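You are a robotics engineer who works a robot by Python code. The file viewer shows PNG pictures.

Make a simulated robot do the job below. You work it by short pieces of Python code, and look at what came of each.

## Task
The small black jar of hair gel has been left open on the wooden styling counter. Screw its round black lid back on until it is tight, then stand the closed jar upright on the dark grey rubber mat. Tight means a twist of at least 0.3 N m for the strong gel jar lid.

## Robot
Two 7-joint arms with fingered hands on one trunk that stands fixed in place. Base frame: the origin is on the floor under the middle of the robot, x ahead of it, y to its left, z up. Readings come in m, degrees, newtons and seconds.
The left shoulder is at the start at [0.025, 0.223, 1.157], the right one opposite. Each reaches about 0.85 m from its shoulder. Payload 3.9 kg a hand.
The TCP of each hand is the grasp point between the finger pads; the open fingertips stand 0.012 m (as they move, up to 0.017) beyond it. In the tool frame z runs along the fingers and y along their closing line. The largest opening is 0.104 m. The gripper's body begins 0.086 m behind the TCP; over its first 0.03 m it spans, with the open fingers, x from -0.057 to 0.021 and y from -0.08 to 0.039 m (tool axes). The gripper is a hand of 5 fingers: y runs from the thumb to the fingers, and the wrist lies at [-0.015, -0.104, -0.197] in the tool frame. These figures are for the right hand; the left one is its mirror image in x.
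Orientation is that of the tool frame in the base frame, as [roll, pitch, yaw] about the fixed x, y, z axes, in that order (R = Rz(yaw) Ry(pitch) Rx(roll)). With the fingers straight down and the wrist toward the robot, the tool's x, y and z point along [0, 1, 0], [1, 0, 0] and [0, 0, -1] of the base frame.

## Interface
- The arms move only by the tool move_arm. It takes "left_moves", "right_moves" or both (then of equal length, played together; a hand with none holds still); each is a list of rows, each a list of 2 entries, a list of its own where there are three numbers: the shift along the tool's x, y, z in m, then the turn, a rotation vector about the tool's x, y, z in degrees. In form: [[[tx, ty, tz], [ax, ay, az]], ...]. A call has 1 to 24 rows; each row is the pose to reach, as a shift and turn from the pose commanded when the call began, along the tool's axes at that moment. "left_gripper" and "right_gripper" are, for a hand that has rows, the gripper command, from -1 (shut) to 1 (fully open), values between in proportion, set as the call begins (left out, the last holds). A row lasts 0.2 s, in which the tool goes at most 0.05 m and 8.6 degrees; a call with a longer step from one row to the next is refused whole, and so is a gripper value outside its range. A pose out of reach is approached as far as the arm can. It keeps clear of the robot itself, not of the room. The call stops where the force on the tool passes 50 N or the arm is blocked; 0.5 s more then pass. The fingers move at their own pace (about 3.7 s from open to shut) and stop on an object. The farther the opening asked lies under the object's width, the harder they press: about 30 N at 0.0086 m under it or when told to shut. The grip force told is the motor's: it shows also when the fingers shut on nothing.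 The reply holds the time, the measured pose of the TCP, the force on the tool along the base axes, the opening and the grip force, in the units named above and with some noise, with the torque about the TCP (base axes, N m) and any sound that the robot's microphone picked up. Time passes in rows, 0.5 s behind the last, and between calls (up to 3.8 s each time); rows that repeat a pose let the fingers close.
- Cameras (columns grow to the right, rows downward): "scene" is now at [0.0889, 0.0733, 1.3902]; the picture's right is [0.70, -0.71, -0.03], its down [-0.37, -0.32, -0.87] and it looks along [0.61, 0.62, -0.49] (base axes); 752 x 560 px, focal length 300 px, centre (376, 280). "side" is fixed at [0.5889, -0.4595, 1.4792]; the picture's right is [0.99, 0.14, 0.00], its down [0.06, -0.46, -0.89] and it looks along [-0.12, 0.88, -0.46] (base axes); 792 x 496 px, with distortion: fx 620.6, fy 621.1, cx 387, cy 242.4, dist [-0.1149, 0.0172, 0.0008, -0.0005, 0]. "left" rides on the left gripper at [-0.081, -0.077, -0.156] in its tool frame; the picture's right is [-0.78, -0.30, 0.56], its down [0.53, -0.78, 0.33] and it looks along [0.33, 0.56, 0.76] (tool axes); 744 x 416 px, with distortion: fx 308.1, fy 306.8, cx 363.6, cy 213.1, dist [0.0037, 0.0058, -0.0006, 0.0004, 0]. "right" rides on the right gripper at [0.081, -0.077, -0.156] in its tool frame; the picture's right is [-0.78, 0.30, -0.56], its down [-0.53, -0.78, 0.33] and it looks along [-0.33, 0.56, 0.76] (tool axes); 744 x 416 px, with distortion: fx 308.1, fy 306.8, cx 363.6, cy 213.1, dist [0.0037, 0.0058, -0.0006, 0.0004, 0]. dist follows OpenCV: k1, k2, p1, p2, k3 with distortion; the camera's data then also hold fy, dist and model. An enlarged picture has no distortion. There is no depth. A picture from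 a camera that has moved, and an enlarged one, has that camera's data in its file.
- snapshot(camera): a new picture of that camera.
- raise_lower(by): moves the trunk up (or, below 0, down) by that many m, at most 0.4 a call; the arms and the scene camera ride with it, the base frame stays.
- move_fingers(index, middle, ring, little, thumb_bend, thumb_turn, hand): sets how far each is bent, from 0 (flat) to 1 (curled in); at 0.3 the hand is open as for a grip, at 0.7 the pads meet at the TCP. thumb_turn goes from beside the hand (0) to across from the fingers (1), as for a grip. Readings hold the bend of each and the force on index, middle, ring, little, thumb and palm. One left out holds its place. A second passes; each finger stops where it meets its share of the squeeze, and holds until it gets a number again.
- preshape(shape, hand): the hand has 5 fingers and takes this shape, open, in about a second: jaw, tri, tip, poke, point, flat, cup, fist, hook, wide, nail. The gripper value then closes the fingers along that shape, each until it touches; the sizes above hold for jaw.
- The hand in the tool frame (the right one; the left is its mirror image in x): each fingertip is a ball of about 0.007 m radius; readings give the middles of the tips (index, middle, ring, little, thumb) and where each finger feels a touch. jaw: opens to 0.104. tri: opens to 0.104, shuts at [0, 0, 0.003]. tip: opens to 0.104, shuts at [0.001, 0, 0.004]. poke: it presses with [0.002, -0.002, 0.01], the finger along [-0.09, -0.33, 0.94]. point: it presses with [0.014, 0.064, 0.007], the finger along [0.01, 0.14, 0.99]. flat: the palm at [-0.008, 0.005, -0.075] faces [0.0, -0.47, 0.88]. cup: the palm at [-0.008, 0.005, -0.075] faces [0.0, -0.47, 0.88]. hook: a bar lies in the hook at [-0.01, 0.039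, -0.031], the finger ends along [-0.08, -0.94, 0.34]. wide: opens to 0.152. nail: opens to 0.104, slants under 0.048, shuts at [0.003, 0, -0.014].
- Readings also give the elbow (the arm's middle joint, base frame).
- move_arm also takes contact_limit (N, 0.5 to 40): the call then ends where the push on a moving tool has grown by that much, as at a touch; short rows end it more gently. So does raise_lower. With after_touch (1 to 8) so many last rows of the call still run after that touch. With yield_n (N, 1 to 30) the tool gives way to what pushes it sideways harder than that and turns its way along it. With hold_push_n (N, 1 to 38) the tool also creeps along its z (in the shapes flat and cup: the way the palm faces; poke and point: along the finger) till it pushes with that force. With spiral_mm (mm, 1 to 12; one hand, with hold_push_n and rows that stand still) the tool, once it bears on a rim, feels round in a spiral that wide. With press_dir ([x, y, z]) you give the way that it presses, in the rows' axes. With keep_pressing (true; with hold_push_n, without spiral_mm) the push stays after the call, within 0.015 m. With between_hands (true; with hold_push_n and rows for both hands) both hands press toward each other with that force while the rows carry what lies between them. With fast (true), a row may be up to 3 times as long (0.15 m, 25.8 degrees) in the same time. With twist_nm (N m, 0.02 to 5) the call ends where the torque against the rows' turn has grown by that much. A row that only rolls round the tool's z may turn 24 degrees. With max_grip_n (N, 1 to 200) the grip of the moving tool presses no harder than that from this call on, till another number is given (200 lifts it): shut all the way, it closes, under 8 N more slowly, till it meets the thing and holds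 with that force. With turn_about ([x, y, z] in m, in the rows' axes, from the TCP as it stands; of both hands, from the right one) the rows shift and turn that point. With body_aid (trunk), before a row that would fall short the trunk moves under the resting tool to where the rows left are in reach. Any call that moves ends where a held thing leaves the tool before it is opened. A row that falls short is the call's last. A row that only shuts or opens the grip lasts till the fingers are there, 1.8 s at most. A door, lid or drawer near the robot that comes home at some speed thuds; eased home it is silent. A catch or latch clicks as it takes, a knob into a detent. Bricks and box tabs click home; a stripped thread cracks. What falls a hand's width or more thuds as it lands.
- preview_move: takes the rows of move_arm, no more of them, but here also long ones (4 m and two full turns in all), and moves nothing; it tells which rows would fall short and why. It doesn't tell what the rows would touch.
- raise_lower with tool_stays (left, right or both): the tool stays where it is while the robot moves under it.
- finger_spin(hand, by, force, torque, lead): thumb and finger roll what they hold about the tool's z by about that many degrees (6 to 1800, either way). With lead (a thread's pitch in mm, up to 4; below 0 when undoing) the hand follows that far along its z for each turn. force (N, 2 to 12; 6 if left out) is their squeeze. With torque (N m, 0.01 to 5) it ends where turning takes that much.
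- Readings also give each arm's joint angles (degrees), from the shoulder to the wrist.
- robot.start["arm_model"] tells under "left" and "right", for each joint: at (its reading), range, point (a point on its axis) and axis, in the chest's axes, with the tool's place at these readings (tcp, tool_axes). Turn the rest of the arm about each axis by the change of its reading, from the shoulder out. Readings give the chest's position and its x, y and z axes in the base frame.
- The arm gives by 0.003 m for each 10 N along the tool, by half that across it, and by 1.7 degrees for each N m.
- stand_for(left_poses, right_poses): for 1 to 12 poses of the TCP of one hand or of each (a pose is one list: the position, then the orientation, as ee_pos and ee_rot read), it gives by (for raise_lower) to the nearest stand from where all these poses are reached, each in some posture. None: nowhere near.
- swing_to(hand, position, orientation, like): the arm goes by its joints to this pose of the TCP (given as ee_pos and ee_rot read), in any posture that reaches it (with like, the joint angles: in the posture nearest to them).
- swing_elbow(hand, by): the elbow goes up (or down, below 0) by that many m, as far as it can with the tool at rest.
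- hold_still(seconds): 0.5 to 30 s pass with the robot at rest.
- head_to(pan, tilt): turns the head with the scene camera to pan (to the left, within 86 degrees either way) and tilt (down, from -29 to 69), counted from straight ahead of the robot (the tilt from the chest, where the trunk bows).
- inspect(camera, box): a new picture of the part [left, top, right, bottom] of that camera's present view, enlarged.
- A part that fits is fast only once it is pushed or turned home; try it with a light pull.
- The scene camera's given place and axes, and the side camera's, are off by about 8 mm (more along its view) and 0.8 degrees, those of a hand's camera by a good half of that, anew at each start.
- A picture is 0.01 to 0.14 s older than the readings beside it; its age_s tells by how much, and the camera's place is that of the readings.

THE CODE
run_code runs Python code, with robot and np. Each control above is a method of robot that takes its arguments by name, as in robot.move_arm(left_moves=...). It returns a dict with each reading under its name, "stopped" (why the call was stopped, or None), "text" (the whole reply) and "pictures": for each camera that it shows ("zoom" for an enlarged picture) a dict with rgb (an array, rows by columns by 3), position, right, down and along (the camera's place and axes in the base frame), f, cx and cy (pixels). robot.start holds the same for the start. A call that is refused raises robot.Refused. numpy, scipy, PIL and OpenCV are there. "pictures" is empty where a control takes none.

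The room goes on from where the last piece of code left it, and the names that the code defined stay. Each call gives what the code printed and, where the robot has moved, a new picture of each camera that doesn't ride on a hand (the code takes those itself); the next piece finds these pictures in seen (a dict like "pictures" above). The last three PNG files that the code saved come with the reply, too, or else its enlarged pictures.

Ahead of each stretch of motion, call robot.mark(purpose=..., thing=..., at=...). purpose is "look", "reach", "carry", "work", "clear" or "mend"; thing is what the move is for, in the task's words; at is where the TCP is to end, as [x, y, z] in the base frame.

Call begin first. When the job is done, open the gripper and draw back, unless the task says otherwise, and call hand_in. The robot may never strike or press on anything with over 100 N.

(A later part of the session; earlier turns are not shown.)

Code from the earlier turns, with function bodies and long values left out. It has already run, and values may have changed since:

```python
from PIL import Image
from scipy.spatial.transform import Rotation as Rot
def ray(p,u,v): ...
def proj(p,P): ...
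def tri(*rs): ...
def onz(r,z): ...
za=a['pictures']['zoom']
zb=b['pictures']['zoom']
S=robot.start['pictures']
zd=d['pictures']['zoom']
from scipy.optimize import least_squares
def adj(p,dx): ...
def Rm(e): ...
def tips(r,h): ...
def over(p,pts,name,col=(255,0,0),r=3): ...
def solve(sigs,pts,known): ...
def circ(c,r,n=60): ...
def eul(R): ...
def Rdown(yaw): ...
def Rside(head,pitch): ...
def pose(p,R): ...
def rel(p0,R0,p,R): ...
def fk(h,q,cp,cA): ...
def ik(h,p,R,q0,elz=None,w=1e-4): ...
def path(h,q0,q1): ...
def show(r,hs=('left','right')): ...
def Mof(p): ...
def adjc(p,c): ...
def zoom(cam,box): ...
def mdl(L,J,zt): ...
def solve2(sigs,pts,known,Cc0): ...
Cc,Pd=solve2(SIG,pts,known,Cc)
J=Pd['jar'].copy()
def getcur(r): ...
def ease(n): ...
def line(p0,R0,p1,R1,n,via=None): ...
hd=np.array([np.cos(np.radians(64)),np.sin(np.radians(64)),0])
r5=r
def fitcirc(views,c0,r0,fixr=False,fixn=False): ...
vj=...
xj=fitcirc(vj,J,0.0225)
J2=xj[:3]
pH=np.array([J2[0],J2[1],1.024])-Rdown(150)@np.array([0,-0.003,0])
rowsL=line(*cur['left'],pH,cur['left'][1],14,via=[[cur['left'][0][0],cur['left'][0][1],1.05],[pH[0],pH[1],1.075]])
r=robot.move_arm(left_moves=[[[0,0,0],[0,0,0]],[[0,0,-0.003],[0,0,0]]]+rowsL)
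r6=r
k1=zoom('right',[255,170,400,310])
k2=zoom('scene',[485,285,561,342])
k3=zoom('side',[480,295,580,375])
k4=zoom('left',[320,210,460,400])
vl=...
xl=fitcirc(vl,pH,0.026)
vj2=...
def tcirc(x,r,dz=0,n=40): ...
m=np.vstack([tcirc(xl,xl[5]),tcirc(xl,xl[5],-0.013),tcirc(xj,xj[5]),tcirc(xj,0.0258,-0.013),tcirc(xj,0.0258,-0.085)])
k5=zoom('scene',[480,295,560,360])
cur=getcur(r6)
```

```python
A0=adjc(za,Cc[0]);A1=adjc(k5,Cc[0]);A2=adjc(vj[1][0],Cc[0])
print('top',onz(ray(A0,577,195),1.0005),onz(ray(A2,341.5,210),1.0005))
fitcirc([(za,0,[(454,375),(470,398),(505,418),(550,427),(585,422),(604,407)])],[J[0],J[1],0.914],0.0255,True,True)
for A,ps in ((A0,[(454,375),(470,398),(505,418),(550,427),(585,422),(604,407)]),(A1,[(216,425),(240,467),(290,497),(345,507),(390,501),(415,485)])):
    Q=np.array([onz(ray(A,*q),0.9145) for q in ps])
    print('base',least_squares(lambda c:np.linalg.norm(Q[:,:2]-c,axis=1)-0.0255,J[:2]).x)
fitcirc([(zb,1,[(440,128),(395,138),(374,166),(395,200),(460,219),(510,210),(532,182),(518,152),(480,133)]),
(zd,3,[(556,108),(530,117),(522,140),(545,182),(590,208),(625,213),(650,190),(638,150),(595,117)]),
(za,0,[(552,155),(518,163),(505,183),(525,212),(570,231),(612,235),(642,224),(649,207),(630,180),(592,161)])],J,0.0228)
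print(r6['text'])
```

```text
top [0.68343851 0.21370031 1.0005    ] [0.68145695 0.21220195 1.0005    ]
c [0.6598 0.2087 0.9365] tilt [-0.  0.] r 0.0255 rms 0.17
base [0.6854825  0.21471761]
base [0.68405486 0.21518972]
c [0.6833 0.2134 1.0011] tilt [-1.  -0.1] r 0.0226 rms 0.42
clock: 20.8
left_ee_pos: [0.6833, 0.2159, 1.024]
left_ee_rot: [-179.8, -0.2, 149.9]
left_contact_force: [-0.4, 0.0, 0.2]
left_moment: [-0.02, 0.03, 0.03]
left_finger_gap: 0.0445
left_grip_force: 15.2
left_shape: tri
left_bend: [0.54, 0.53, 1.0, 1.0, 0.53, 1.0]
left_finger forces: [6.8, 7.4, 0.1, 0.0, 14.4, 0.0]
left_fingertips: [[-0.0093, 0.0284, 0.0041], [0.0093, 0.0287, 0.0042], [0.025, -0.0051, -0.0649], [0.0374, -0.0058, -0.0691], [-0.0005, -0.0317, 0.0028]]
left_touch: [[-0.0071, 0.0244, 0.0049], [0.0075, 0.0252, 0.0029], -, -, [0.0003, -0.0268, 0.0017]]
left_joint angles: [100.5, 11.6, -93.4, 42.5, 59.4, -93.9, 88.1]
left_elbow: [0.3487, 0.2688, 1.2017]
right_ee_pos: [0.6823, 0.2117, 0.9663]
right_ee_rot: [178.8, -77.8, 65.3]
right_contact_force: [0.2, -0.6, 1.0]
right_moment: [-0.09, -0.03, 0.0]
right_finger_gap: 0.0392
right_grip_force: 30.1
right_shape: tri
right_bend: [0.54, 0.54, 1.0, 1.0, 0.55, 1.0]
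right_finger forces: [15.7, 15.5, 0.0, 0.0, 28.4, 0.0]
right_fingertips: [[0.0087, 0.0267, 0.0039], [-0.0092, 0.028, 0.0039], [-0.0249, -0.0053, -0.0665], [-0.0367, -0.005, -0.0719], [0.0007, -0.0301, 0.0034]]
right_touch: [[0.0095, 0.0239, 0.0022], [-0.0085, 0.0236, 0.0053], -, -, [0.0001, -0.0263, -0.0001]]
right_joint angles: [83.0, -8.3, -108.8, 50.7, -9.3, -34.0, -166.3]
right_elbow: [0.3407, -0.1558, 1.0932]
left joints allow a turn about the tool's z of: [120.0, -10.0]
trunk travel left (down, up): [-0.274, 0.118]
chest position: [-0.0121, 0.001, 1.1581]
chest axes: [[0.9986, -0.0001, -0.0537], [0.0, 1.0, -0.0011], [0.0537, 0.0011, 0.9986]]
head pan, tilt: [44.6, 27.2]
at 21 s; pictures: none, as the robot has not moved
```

```python
cur=getcur(r6);p0,R0=cur['left']
dR=Rot.from_rotvec(np.cross([0,0,1],np.radians([-1.1,-2.3,0]))).as_matrix()
R1=dR@R0
xy=p0[:2]+(xj[:2]-xl[:2])
zs=[1.021,1.018,1.016,1.0145,1.013,1.0115,1.010,1.0085,1.007,1.0058,1.0046,1.0034,1.0022,1.001,1.0]
rows=[]
for i,z in enumerate(zs):
    s=min(1,(i+1)/2)
    rows.append(rel(p0,R0,np.r_[p0[:2]+(xy-p0[:2])*s,z],Rot.from_rotvec(Rot.from_matrix(dR).as_rotvec()*s).as_matrix()@R0))
robot.mark(purpose='carry',thing='round black lid',at=[float(xy[0]),float(xy[1]),1.005])
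r=robot.move_arm(left_moves=rows,contact_limit=4);show(r);r7=r
def extra(r): print([l for l in r['text'].split('\n') if not any(l.startswith(h+'_'+k) for h in('left','right') for k in('ee_','contact_f','moment','finger_gap','finger f','grip','shape','bend','joint','elbow')) and not l.startswith(('clock','chest','head','trunk','right_fingertips'))])
extra(r)
def look(n=3):
    global k1,k2,k3,k4
    k1=zoom('right',[255,170,400,310]);k2=zoom('scene',[485,290,561,347]);k3=zoom('side',[480,305,580,385]);k4=zoom('left',[320,210,460,400])
    for p,nm in ((k1,'e1.png'),(k2,'e2.png'),(k3,'e3.png'))[:n]: Image.fromarray(p['rgb']).save(nm)
look()
```

```text
t 24.2 stopped stopped in row 15 (left hand): the force on the tool changed by as much as was asked; the commanded pose now lies on the row's line, as far along as the tool got chest [-0.0124, 0.001, 1.1577]
left ee_pos=[0.6825, 0.2133, 1.0043] ee_rot=[177.3, -0.4, 149.9] contact_force=[0.3, 1.7, 1.0] moment=[0.02, -0.01, 0.02] finger_gap=0.0441 grip_force=15.1 finger forces=[7.5, 7.0, 0.0, 0.0, 13.6, 0.0] bend=[0.54, 0.53, 1.0, 1.0, 0.53, 1.0] joint angles=[99.8, 11.6, -97.4, 45.4, 59.2, -92.8, 92.1]
right ee_pos=[0.682, 0.2116, 0.9666] ee_rot=[178.8, -77.8, 65.3] contact_force=[-0.5, 0.1, 1.7] moment=[-0.04, 0.01, -0.02] finger_gap=0.0386 grip_force=30.0 finger forces=[15.7, 15.5, 0.0, 0.0, 28.8, 0.0] bend=[0.54, 0.54, 1.0, 1.0, 0.55, 1.0] joint angles=[83.1, -8.2, -108.8, 50.8, -9.2, -34.0, -166.4]
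['left_fingertips: [[-0.0093, 0.0284, 0.0041], [0.0093, 0.0287, 0.0042], [0.025, -0.0051, -0.0649], [0.0374, -0.0058, -0.0691], [0.0002, -0.0318, 0.0027]]', 'left_touch: [[-0.0071, 0.0244, 0.0042], [0.0069, 0.0251, 0.0037], -, -, [0.0002, -0.027, 0.0015]]', 'right_touch: [[0.0091, 0.0242, 0.0023], [-0.0092, 0.0234, 0.0057], -, -, [0.0008, -0.027, -0.0004]]', "left joints allow a turn about the tool's z of: [120.0, -10.0]", "stopped in row 15 (left hand): the force on the tool changed by as much as was asked; the commanded pose now lies on the row's line, as far along as the tool got"]
at 24 s; pictures: scene, side, e1.png, e2.png, e3.png
```

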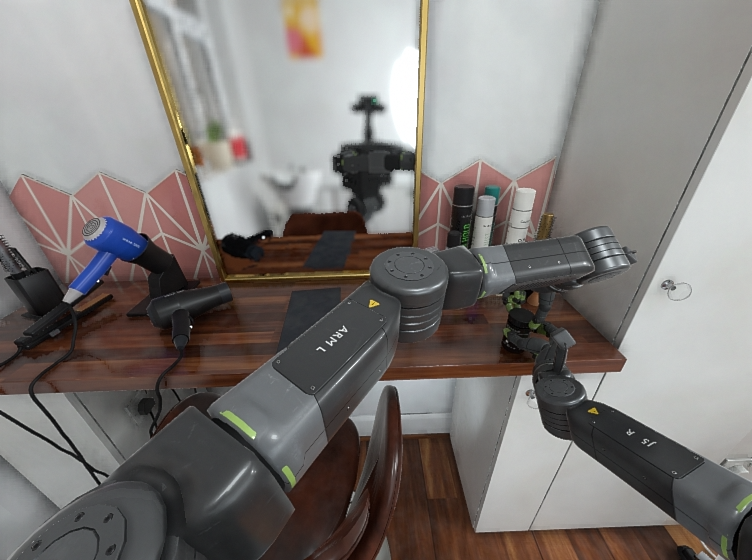

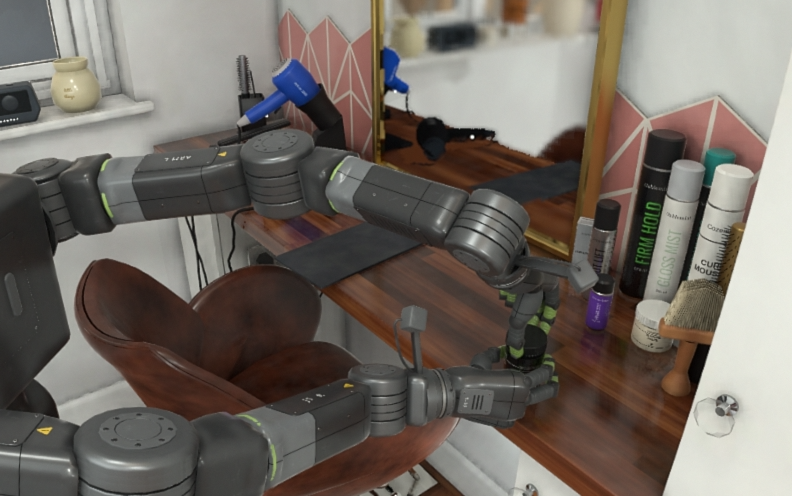

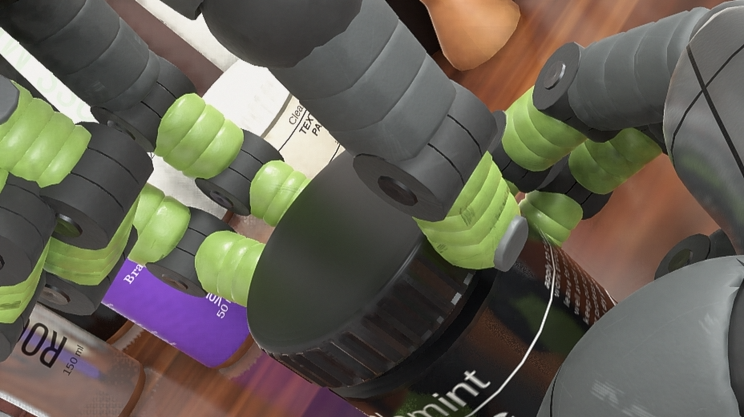

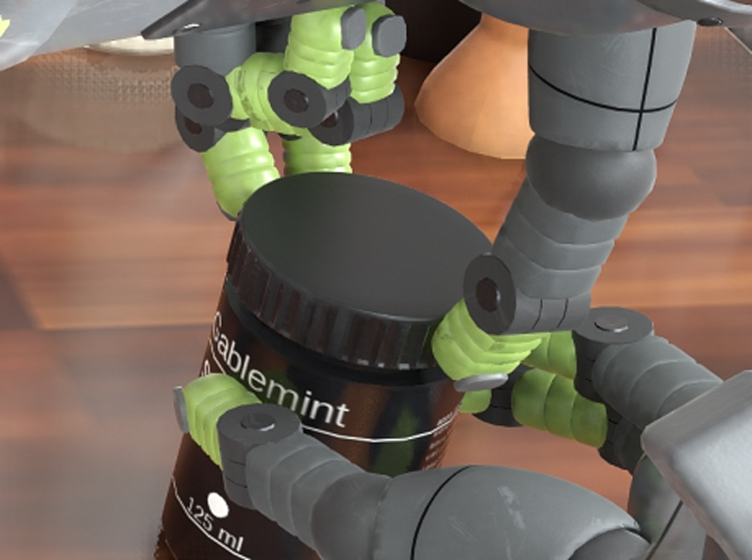

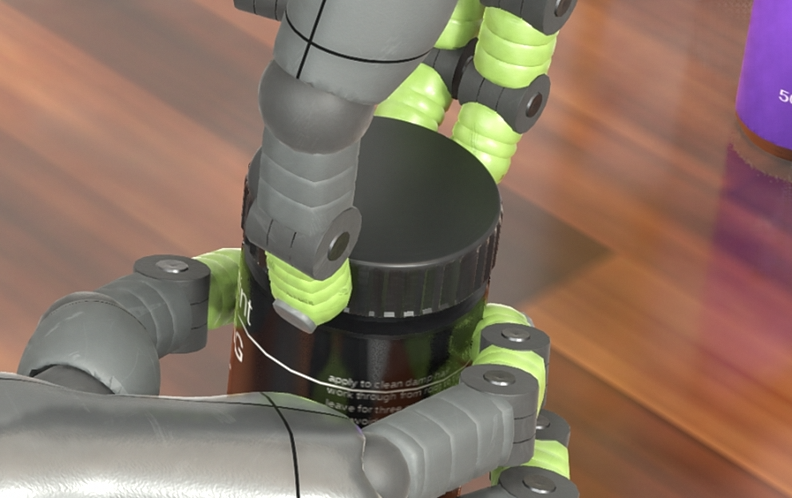

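```python
cur=getcur(r7);p0,R0=cur['left']
ax=R0.T@np.array([0.007,0.017,-1]);ax/=np.linalg.norm(ax)
angs=np.linspace(0,110,14)[1:]
rows=[[[0,0,0],(ax*a).tolist()] for a in angs]
print(robot.preview_move(left_moves=rows)['text'])
robot.mark(purpose='work',thing='round black lid',at=p0.tolist())
r=robot.move_arm(left_moves=rows,hold_push_n=4,twist_nm=0.3,turn_about=[0.0002,-0.001,0.005]);show(r);extra(r);r8=r
look()
```

```text
every row is in reach
left fingertips at the last pose, as now bent (base frame): [[0.693, 0.185, 1.001], [0.708, 0.196, 1.001], [0.696, 0.233, 1.069], [0.705, 0.241, 1.075], [0.662, 0.237, 1.0]]
t 27.4 stopped None chest [-0.0128, 0.002, 1.1579]
left ee_pos=[0.6813, 0.2099, 1.0029] ee_rot=[178.8, -0.7, 40.0] contact_force=[-2.4, 0.0, 3.2] moment=[0.0, 0.04, 0.05] finger_gap=0.0438 grip_force=14.5 finger forces=[7.5, 6.8, 0.0, 0.0, 15.9, 0.0] bend=[0.54, 0.54, 1.0, 1.0, 0.54, 1.0] joint angles=[91.1, 27.5, -73.2, 43.7, 99.0, -68.0, -38.0]
right ee_pos=[0.683, 0.2114, 0.9677] ee_rot=[179.6, -77.7, 64.3] contact_force=[3.1, 0.8, 1.0] moment=[-0.07, 0.08, -0.03] finger_gap=0.0386 grip_force=30.2 finger forces=[17.0, 17.0, 0.1, 0.0, 28.5, 0.0] bend=[0.54, 0.54, 1.0, 1.0, 0.55, 1.0] joint angles=[83.1, -8.2, -108.8, 50.7, -8.9, -34.0, -166.5]
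['left_fingertips: [[-0.0091, 0.027, 0.0042], [0.0083, 0.0281, 0.0044], [0.025, -0.0051, -0.0649], [0.0374, -0.0058, -0.0691], [-0.0013, -0.032, 0.0029]]', 'left_touch: [[-0.0073, 0.024, 0.004], [0.0076, 0.0239, 0.0045], -, -, [-0.0009, -0.0267, 0.0013]]', 'right_touch: [[0.0088, 0.0243, 0.0024], [-0.0096, 0.0241, 0.0043], -, -, [-0.0003, -0.0268, -0.0004]]', "left joints allow a turn about the tool's z of: [10.0, -130.0]"]
at 27 s; pictures: scene, side, e1.png, e2.png, e3.png
```

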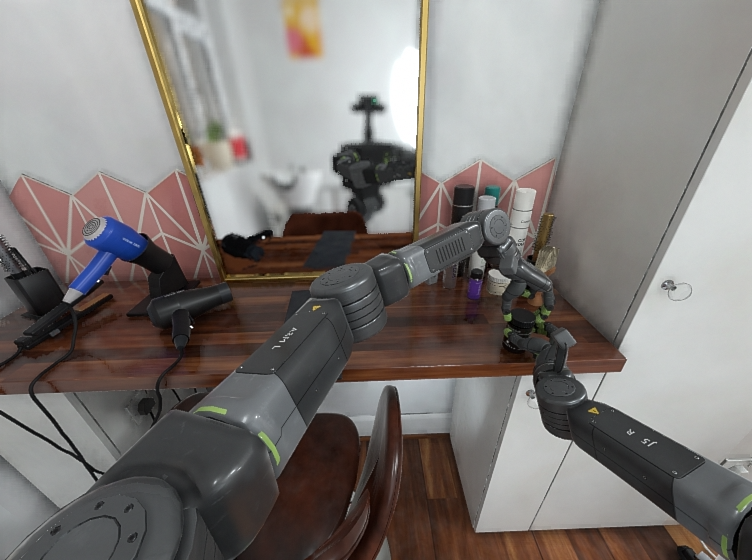

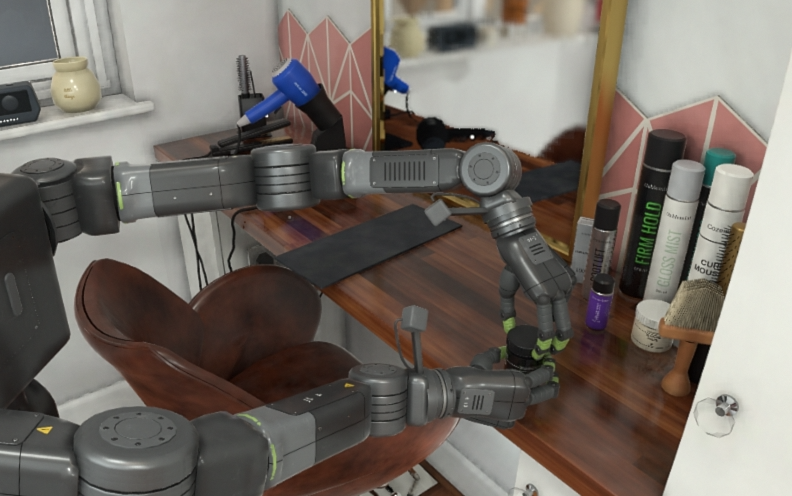

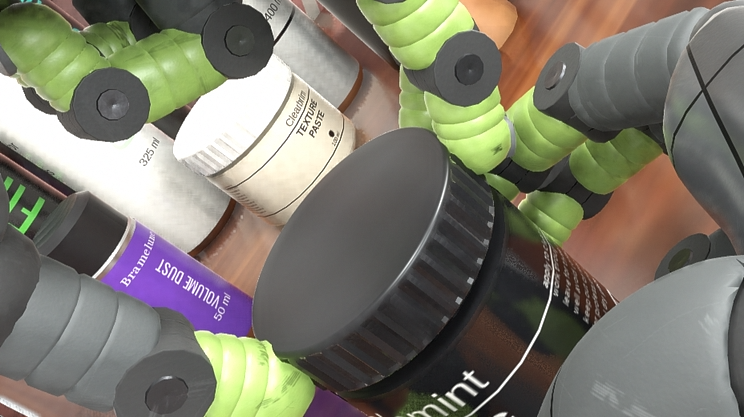

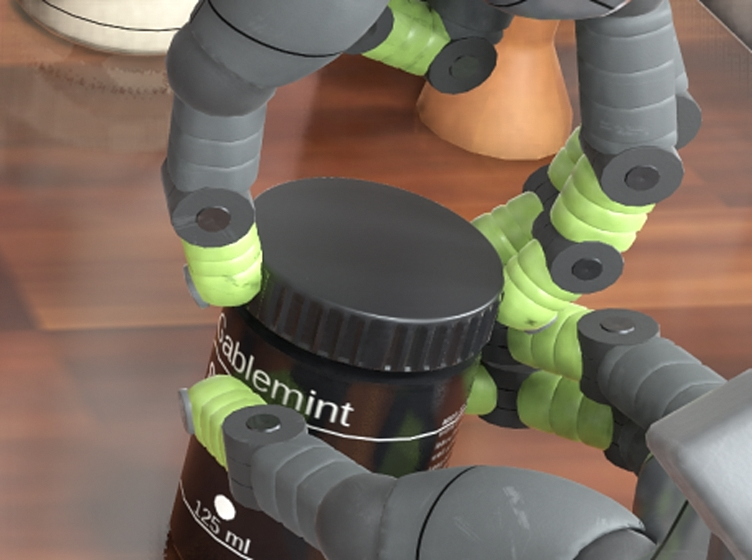

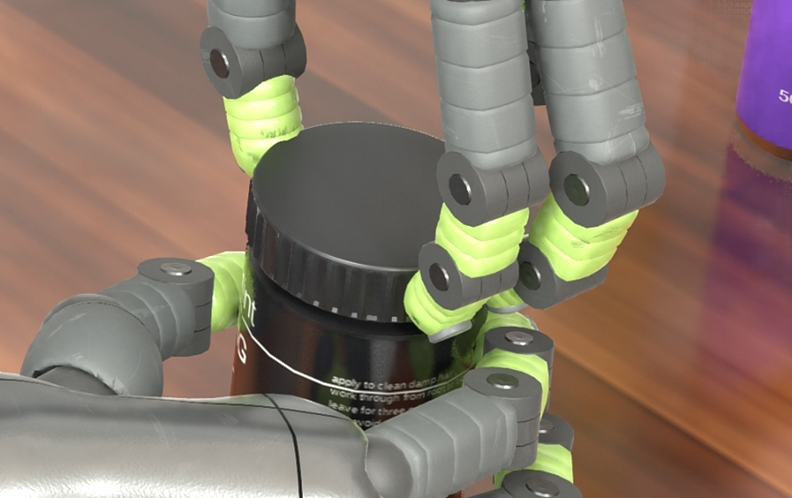

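```python
Z0=[[0,0,0],[0,0,0]]
def Rup(yaw,up=(0,-0.010)): return Rot.from_rotvec(np.cross([0,0,1],[up[0],up[1],0])).as_matrix()@Rdown(yaw)
cur=getcur(r8);p0,R0=cur['left']
rows=[Z0,rel(p0,R0,p0+[0,0,0.0008],Rup(46))]+[rel(p0,R0,p0+np.array([0,0.0012*(y-46)/104,0.0008]),Rup(y)) for y in (64,85,106,127,143,150)]
robot.mark(purpose='work',thing='round black lid',at=[0.682,0.212,1.002])
try:
    r=robot.move_arm(left_moves=rows,left_gripper=0.25)
except robot.Refused as ex:
    print('refused',ex);r=robot.move_arm(left_moves=rows,left_gripper=0.25,fast=True)
show(r);extra(r);r9=r
look(2);Image.fromarray(k4['rgb']).save('e3.png')
```

```text
t 30.9 stopped None chest [-0.0114, 0.0018, 1.1586]
left ee_pos=[0.6819, 0.2124, 1.0016] ee_rot=[179.3, 0.1, 150.1] contact_force=[0.4, 0.5, 0.3] moment=[0.0, -0.02, -0.01] finger_gap=0.0663 grip_force=0.1 finger forces=[0.0, 0.1, 0.0, 0.0, 0.1, 0.0] bend=[0.45, 0.45, 0.95, 0.96, 0.44, 0.99] joint angles=[96.8, 12.4, -88.9, 45.4, 53.3, -95.0, 90.2]
right ee_pos=[0.683, 0.2117, 0.9663] ee_rot=[178.9, -77.9, 65.1] contact_force=[-0.1, -1.3, 1.2] moment=[-0.05, 0.02, -0.03] finger_gap=0.0386 grip_force=29.5 finger forces=[16.1, 16.1, 0.0, 0.0, 28.4, 0.0] bend=[0.54, 0.54, 1.0, 1.0, 0.55, 1.0] joint angles=[83.3, -8.1, -108.8, 51.1, -8.9, -34.1, -166.6]
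['left_fingertips: [[-0.0094, 0.0388, 0.004], [0.0083, 0.0397, 0.0033], [0.0253, -0.007, -0.0557], [0.036, -0.0082, -0.062], [0.0, -0.0414, 0.0037]]', 'right_touch: [[0.0081, 0.0242, 0.0019], [-0.008, 0.0241, 0.0051], -, -, [-0.0001, -0.028, -0.0002]]', "left joints allow a turn about the tool's z of: [120.0, -10.0]"]
at 31 s; pictures: scene, side, e1.png, e2.png, e3.png
```

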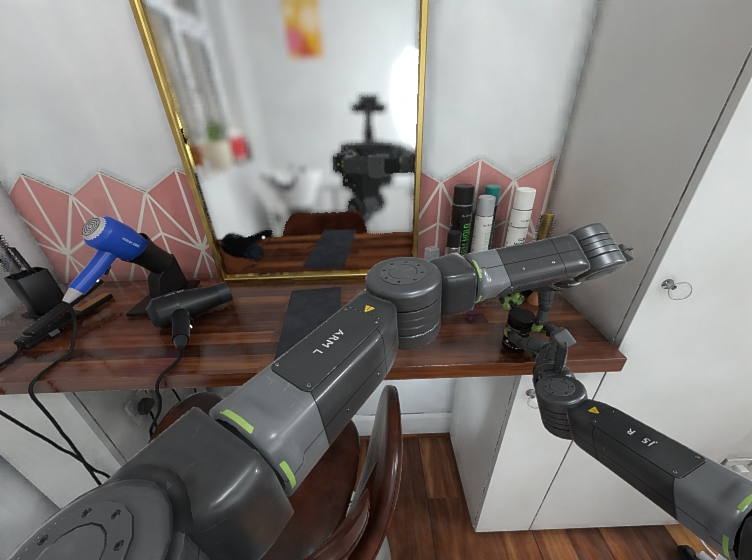

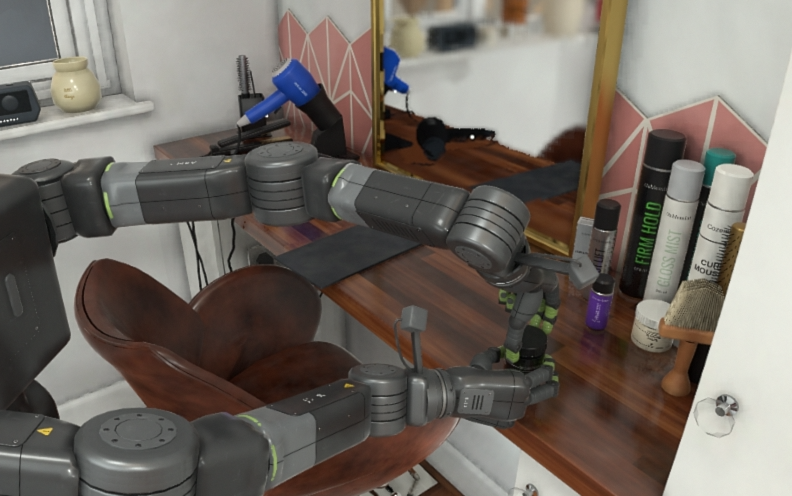

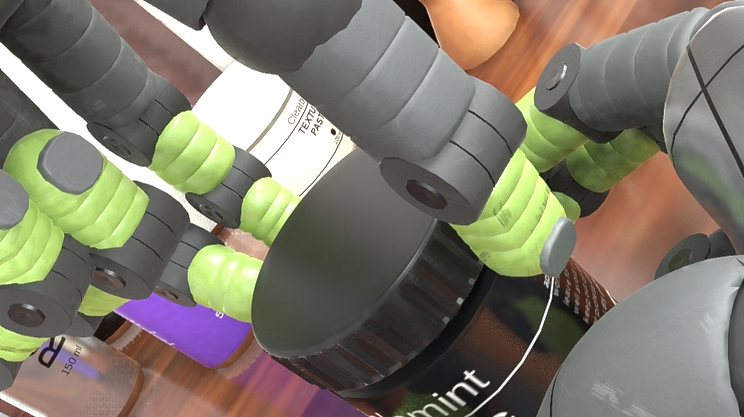

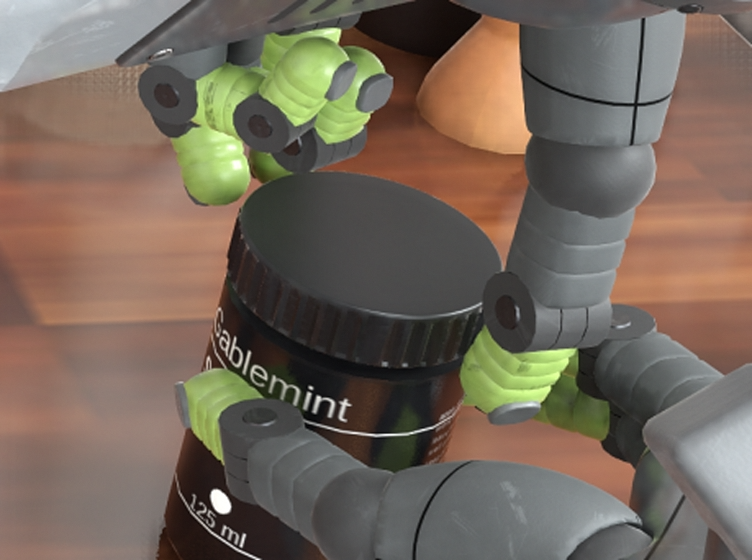

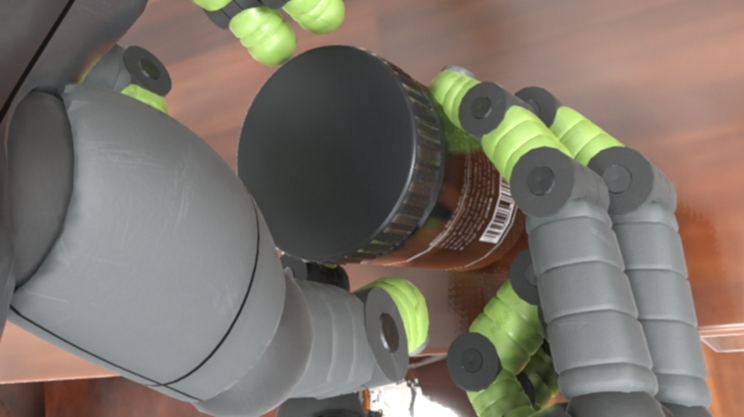

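```python
robot.mark(purpose='work',thing='round black lid',at=[0.682,0.211,1.001])
r=robot.move_arm(left_moves=[Z0],left_gripper=-1,max_grip_n=18);show(r,['left'])
rows=[[[0,0,0],[0,0,float(a)]] for a in np.linspace(0,110,10)[1:]]
r=robot.move_arm(left_moves=rows,hold_push_n=3,twist_nm=0.3,turn_about=[0.0005,-0.0005,0.004]);show(r);extra(r);r10=r
look()
```

```text
t 32.6 stopped None chest [-0.0114, 0.0016, 1.1586]
left ee_pos=[0.6821, 0.2124, 1.0007] ee_rot=[179.2, -0.2, 150.1] contact_force=[0.2, 0.7, -0.2] moment=[0.02, 0.0, 0.0] finger_gap=0.0434 grip_force=17.4 finger forces=[8.2, 8.6, 0.0, 0.1, 15.8, 0.0] bend=[0.53, 0.54, 0.98, 0.99, 0.54, 1.0] joint angles=[96.8, 12.3, -88.9, 45.3, 53.3, -95.2, 90.0]
t 35.0 stopped None chest [-0.0118, 0.0023, 1.1586]
left ee_pos=[0.6811, 0.2125, 0.9999] ee_rot=[-179.8, -0.8, 40.0] contact_force=[-0.3, 1.5, 3.5] moment=[0.1, 0.06, 0.06] finger_gap=0.043 grip_force=17.8 finger forces=[8.8, 8.8, 0.0, 0.0, 18.3, 0.0] bend=[0.54, 0.54, 1.0, 1.0, 0.55, 1.0] joint angles=[89.5, 25.9, -67.7, 42.0, 93.5, -71.2, -38.0]
right ee_pos=[0.6828, 0.2117, 0.9664] ee_rot=[179.2, -77.8, 64.8] contact_force=[0.4, 0.0, 1.5] moment=[-0.07, -0.05, -0.07] finger_gap=0.0386 grip_force=29.8 finger forces=[15.8, 16.7, 0.0, 0.0, 29.0, 0.1] bend=[0.55, 0.54, 1.0, 1.0, 0.55, 1.0] joint angles=[83.3, -8.1, -108.8, 51.1, -8.9, -34.2, -166.6]
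['left_fingertips: [[-0.0084, 0.0278, 0.0036], [0.0086, 0.0282, 0.004], [0.0248, -0.0052, -0.065], [0.0372, -0.0062, -0.0701], [0.0005, -0.0321, 0.0027]]', 'left_touch: [[-0.0081, 0.0238, 0.0039], [0.0063, 0.0245, 0.0038], -, -, [-0.0007, -0.0276, 0.0029]]', 'right_touch: [[0.0079, 0.0246, 0.0019], [-0.0081, 0.0238, 0.0059], -, -, [-0.0002, -0.0276, 0.0]]', "left joints allow a turn about the tool's z of: [10.0, -120.0]"]
at 35 s; pictures: scene, side, e1.png, e2.png, e3.png
```

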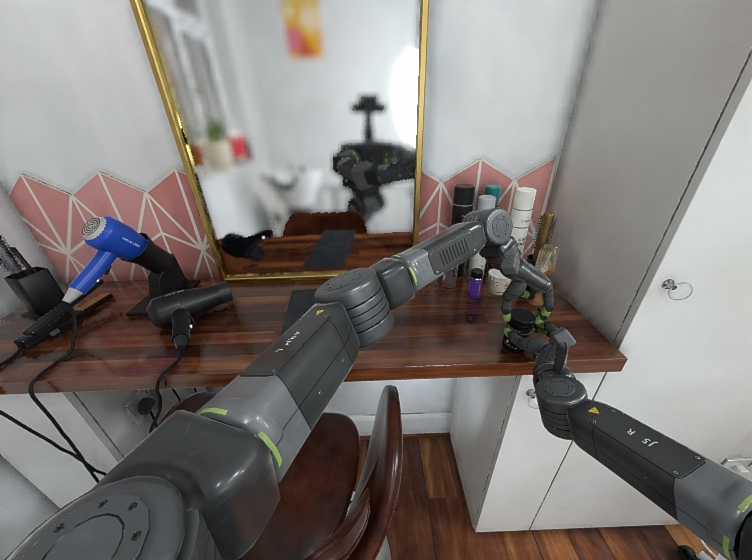

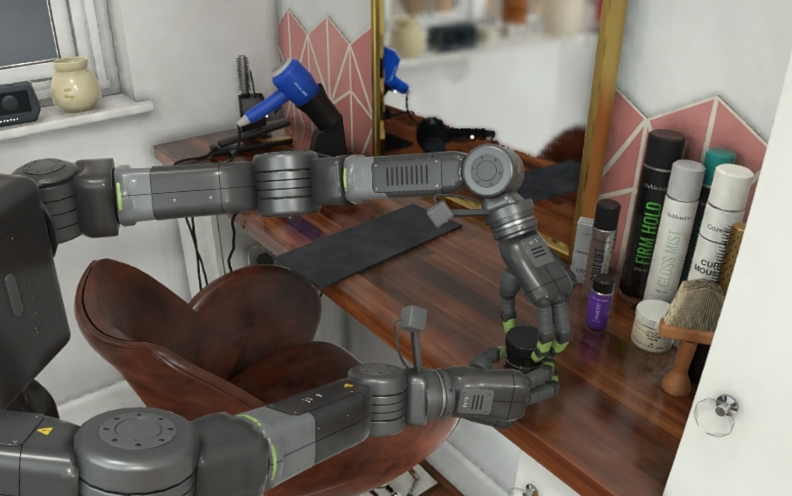

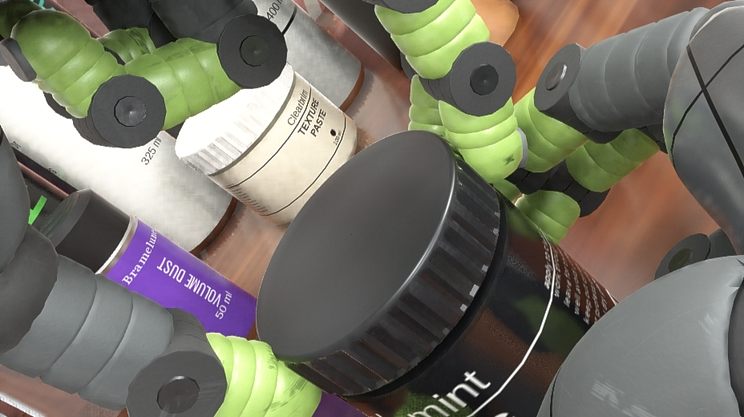

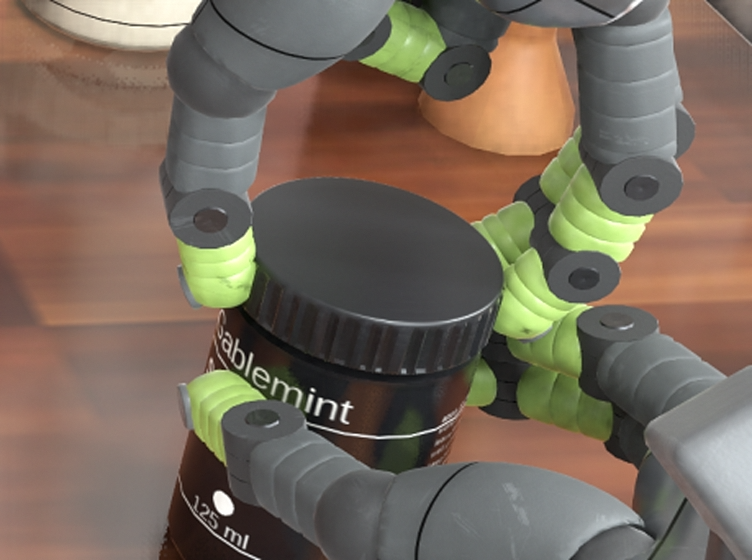

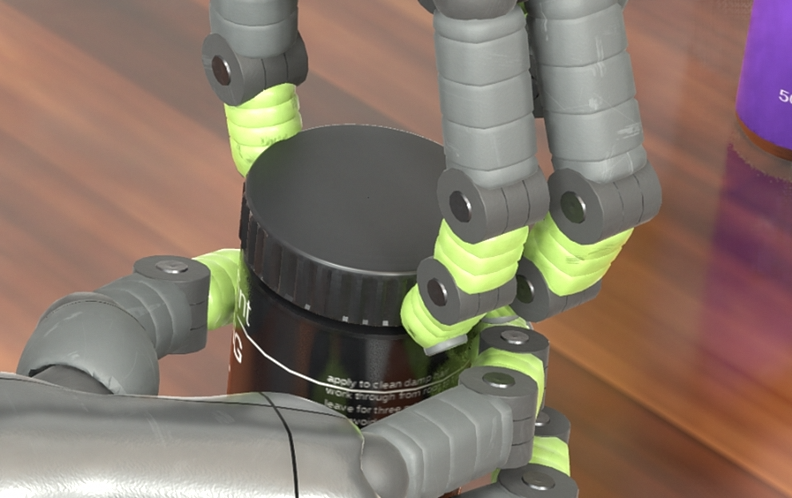

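```python
def windback(r,dz=0.0018,to=150):
    tot=to-r['left_ee_rot'][2]
    fr=np.array([0.055,0.22,0.41,0.6,0.79,0.94,1.0])
    rows=[Z0]+[[[0,0,-dz],[0,0,float(-tot*f)]] for f in fr]
    return robot.move_arm(left_moves=rows,left_gripper=0.22,turn_about=[0.0005,-0.0005,0.004])
robot.mark(purpose='work',thing='round black lid',at=[0.682,0.212,1.0])
r=windback(r10);show(r,['left'])
assert r['stopped'] is None
r=robot.move_arm(left_moves=[Z0],left_gripper=-1,max_grip_n=20);show(r,['left'])
rows=[[[0,0,0],[0,0,float(a)]] for a in np.linspace(0,110,15)[1:]]
r=robot.move_arm(left_moves=rows,hold_push_n=3,twist_nm=0.38,turn_about=[0.0005,-0.0005,0.004]);show(r);extra(r);r11=r
look()
```

```text
t 37.9 stopped None chest [-0.0113, 0.0015, 1.1582]
left ee_pos=[0.6813, 0.2123, 1.0003] ee_rot=[179.1, -0.1, 150.2] contact_force=[-0.3, 0.0, 0.4] moment=[0.05, 0.01, 0.01] finger_gap=0.0632 grip_force=0.0 finger forces=[0.1, 0.1, 0.0, 0.0, 0.0, 0.0] bend=[0.46, 0.45, 0.95, 0.96, 0.46, 1.0] joint angles=[94.1, 12.0, -82.0, 45.3, 46.7, -97.2, 88.6]
t 39.5 stopped None chest [-0.0114, 0.0017, 1.1582]
left ee_pos=[0.6812, 0.2123, 0.9998] ee_rot=[179.2, -0.1, 150.2] contact_force=[0.8, 0.5, -0.2] moment=[-0.01, -0.04, 0.07] finger_gap=0.0424 grip_force=20.2 finger forces=[9.3, 10.1, 0.1, 0.0, 18.8, 0.1] bend=[0.53, 0.53, 0.99, 1.0, 0.55, 1.0] joint angles=[94.0, 12.0, -82.0, 45.3, 46.7, -97.2, 88.4]
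t 41.8 stopped stopped in row 8 (left hand): the torque grew by the amount asked; the commanded pose is now the measured one chest [-0.0111, 0.0023, 1.1581]
left ee_pos=[0.6806, 0.2109, 0.9994] ee_rot=[179.8, -0.9, 95.1] contact_force=[-1.7, -1.6, -0.1] moment=[-0.02, 0.05, 0.3] finger_gap=0.0422 grip_force=19.8 finger forces=[9.1, 10.4, 0.0, 0.0, 21.5, 0.0] bend=[0.53, 0.53, 1.0, 1.0, 0.55, 1.0] joint angles=[89.7, 29.9, -75.4, 66.7, 57.1, -72.8, 41.9]
right ee_pos=[0.6834, 0.2119, 0.9659] ee_rot=[178.5, -77.7, 64.5] contact_force=[1.7, 1.1, 0.1] moment=[-0.03, -0.03, -0.29] finger_gap=0.0375 grip_force=30.3 finger forces=[13.6, 13.5, 0.0, 0.0, 29.5, 0.0] bend=[0.56, 0.55, 1.0, 1.0, 0.55, 1.0] joint angles=[83.3, -8.5, -108.9, 51.2, -7.9, -35.6, -167.2]
['left_fingertips: [[-0.0085, 0.0286, 0.0036], [0.0085, 0.0291, 0.0042], [0.0249, -0.0047, -0.0665], [0.0371, -0.0051, -0.0709], [-0.002, -0.0308, 0.0027]]', 'left_touch: [[-0.0079, 0.0234, 0.0044], [0.0079, 0.0239, 0.0036], -, -, [0.0002, -0.0267, 0.0027]]', 'right_touch: [[0.0078, 0.022, 0.0014], [-0.0079, 0.0236, 0.0022], -, -, [0.0003, -0.0286, -0.001]]', "left joints allow a turn about the tool's z of: [70.0, -70.0]", 'stopped in row 8 (left hand): the torque grew by the amount asked; the commanded pose is now the measured one']
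at 42 s; pictures: scene, side, e1.png, e2.png, e3.png
```

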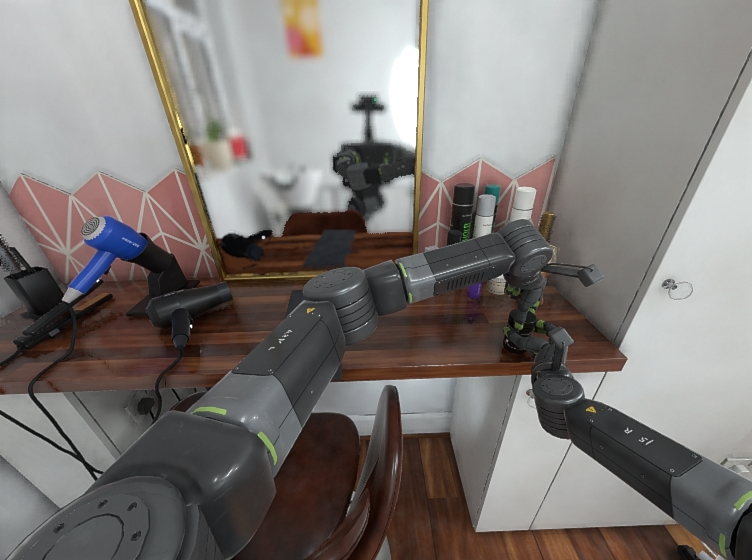

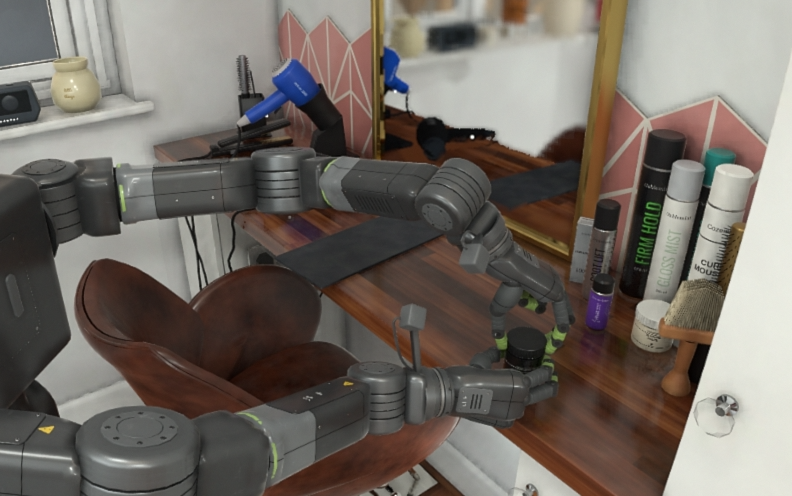

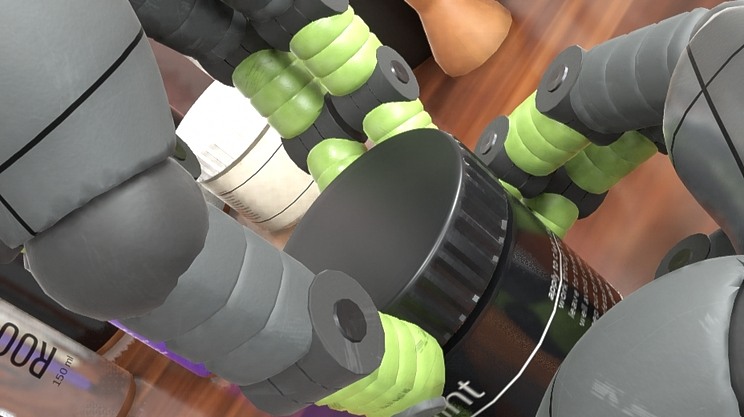

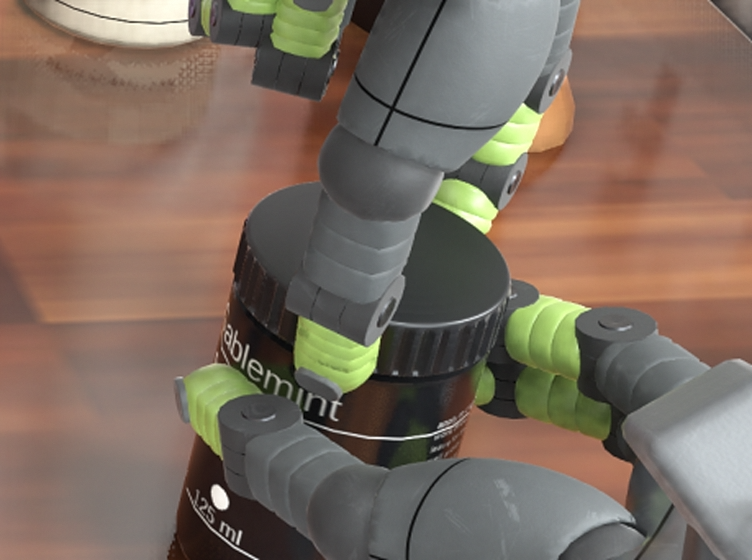

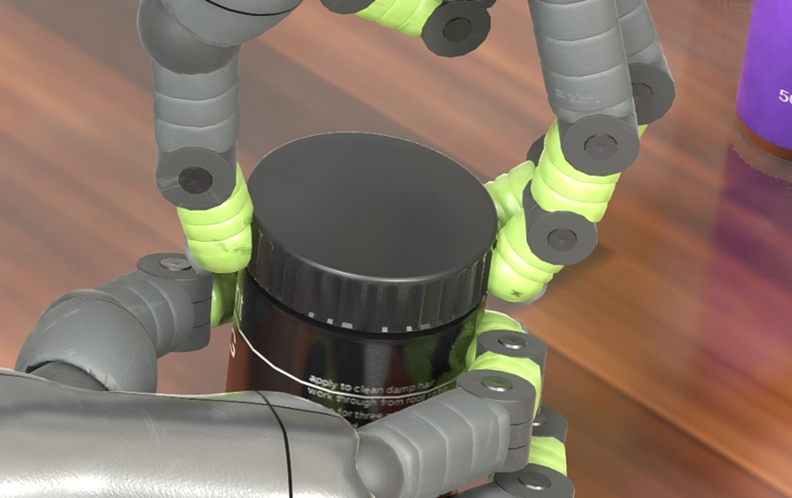

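```python
robot.mark(purpose='work',thing='round black lid',at=[0.681,0.211,0.999])
rows=[[[0,0,0],[0,0,float(a)]] for a in np.arange(1,9)*1.6]
r=robot.move_arm(left_moves=rows,hold_push_n=3,twist_nm=0.22,turn_about=[0.0005,-0.0005,0.004]);show(r);extra(r);r12=r
look()
```

```text
t 44.9 stopped stopped in row 8 (left hand): the torque grew by the amount asked; the commanded pose is now the measured one chest [-0.0118, 0.001, 1.159]
left ee_pos=[0.684, 0.2102, 0.9975] ee_rot=[179.8, -0.4, 85.7] contact_force=[-1.8, -1.9, 1.0] moment=[-0.01, 0.01, 0.43] finger_gap=0.0417 grip_force=20.3 finger forces=[9.7, 9.6, 0.1, 0.0, 18.8, 0.1] bend=[0.53, 0.54, 1.0, 1.0, 0.55, 1.0] joint angles=[88.6, 31.0, -73.3, 65.5, 61.8, -69.0, 30.2]
right ee_pos=[0.6841, 0.212, 0.967] ee_rot=[178.5, -77.6, 63.3] contact_force=[0.5, 2.4, 0.2] moment=[0.0, 0.0, -0.44] finger_gap=0.0365 grip_force=29.9 finger forces=[13.6, 12.5, 0.0, 0.1, 30.2, 0.1] bend=[0.56, 0.55, 1.0, 1.0, 0.55, 1.0] joint angles=[83.2, -9.1, -109.0, 50.6, -7.0, -36.8, -167.7]
['left_fingertips: [[-0.0101, 0.0289, 0.004], [0.0091, 0.0281, 0.0036], [0.0249, -0.0047, -0.0665], [0.0371, -0.0051, -0.0709], [0.0013, -0.0313, 0.0033]]', 'left_touch: [[-0.009, 0.0242, 0.0041], [0.0075, 0.0249, 0.0042], -, -, [-0.001, -0.0271, 0.003]]', 'right_touch: [[0.0077, 0.0199, 0.0025], [-0.0078, 0.0215, 0.0034], -, -, [-0.0004, -0.0268, -0.0003]]', "left joints allow a turn about the tool's z of: [60.0, -80.0]", 'stopped in row 8 (left hand): the torque grew by the amount asked; the commanded pose is now the measured one']
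at 45 s; pictures: scene, side, e1.png, e2.png, e3.png
```

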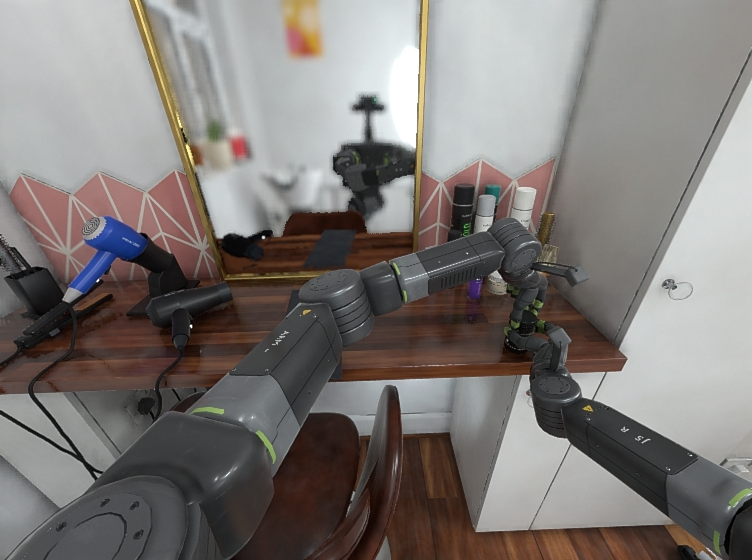

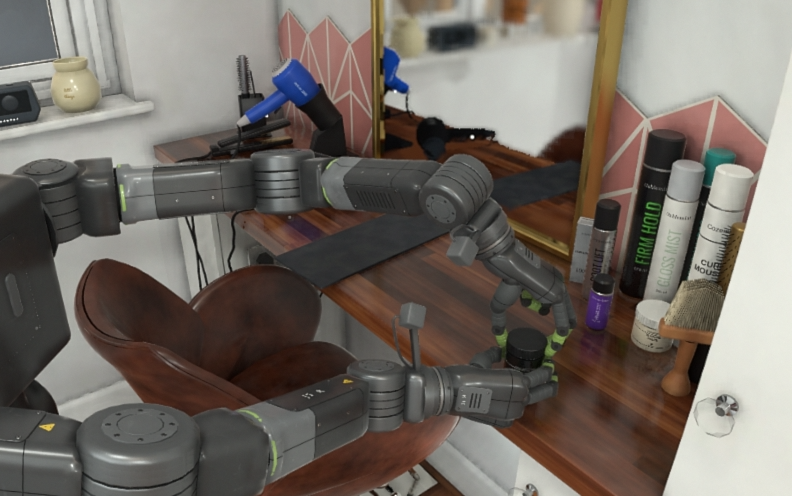

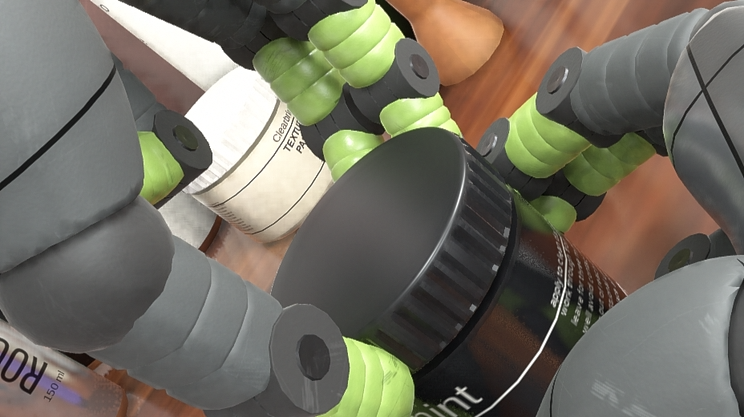

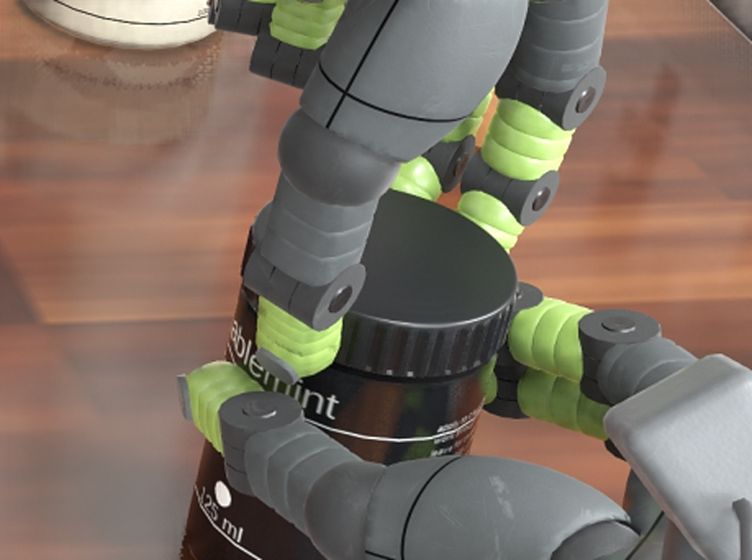

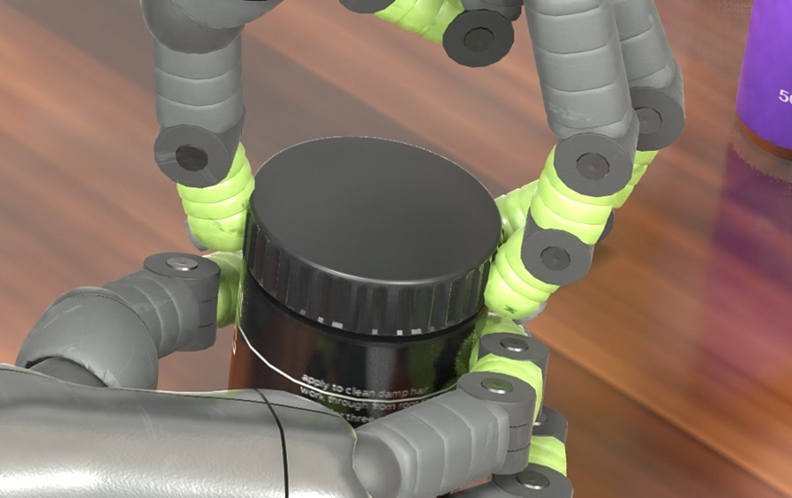

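```python
sd=adjc(seen['side'],Cc[1]);sc=adjc(S['scene'],Cc[0])
NL=tri(ray(sd,273,258),ray(sc,271,385));print(NL)
M=(NL[0]+Pd['matNR']+Pd['matFR']+Pd['matFL'])/4;print(M)
cur=getcur(r12);p0,R0=cur['left'];q0,S0=cur['right']
pM=np.array([M[0]+0.012,M[1]+0.008,1.014])
n=20
for yaw in (100,120,135):
    R1=Rot.from_euler('z',yaw-85.7,degrees=True).as_matrix()@R0
    lift=[rel(p0,R0,p0+[0,0,d],R0) for d in (0.003,0.01,0.02)]
    pa=p0+[0,0,0.02];rowsL=[Z0]+lift
    for s in ease(n):
        p=(1-s)**3*pa+3*s*(1-s)**2*np.array([p0[0]-0.02,p0[1]+0.05,1.09])+3*s*s*(1-s)*np.array([pM[0]+0.01,pM[1]-0.02,1.085])+s**3*pM
        rowsL.append(rel(p0,R0,p,Rot.from_euler('z',(yaw-85.7)*s,degrees=True).as_matrix()@R0))
    qE=q0-0.17*hd+[0,0,0.035]
    rr=line(q0,S0,qE,S0,9);rowsR=[Z0]+rr+[rr[-1]]*(len(rowsL)-10)
    print(yaw,np.linalg.norm(np.diff([x[0] for x in rowsL],axis=0),axis=1).max(),robot.preview_move(left_moves=rowsL,right_moves=rowsR)['text'].split('\n')[0])
    print(robot.preview_move(left_moves=rowsL[2::2]+[rel(p0,R0,pM-[0,0,0.015],R1),rel(p0,R0,pM+[0,0,0.06],R1),rel(p0,R0,pM+[0.0,-0.08,0.15],R1)])['text'].split('\n')[0])
    q,e,P=ik('left',pM,R1,np.array(r12['left_joint angles']),1.1);print(q.round(0),P[3].round(2))
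print(r12['left_elbow'])
over(sd,np.vstack([circ([pM[0],pM[1],0.918],0.026)]),'e1.png',r=1)
```

```text
(array([0.23854161, 0.52353764, 0.92266119]), [0.0017577465264068484, 0.0017577465264067412])
[0.41296856 0.62222638 0.91973057]
100 0.04264689219506809 every row is in reach
every row is in reach
[ 166.   95. -147.   82.   83.  -68.   -1.] [0.04 0.55 1.14]
120 0.04264689219506809 every row is in reach
every row is in reach
[ 164.   95. -147.   89.   68.  -71.   27.] [0.04 0.55 1.14]
135 0.04264689219506809 every row is in reach
every row is in reach
[ 160.   91. -147.   91.   63.  -74.   47.] [0.04 0.55 1.16]
[0.3151, 0.3762, 1.1419]
at 45 s; pictures: scene, side, e1.png
```

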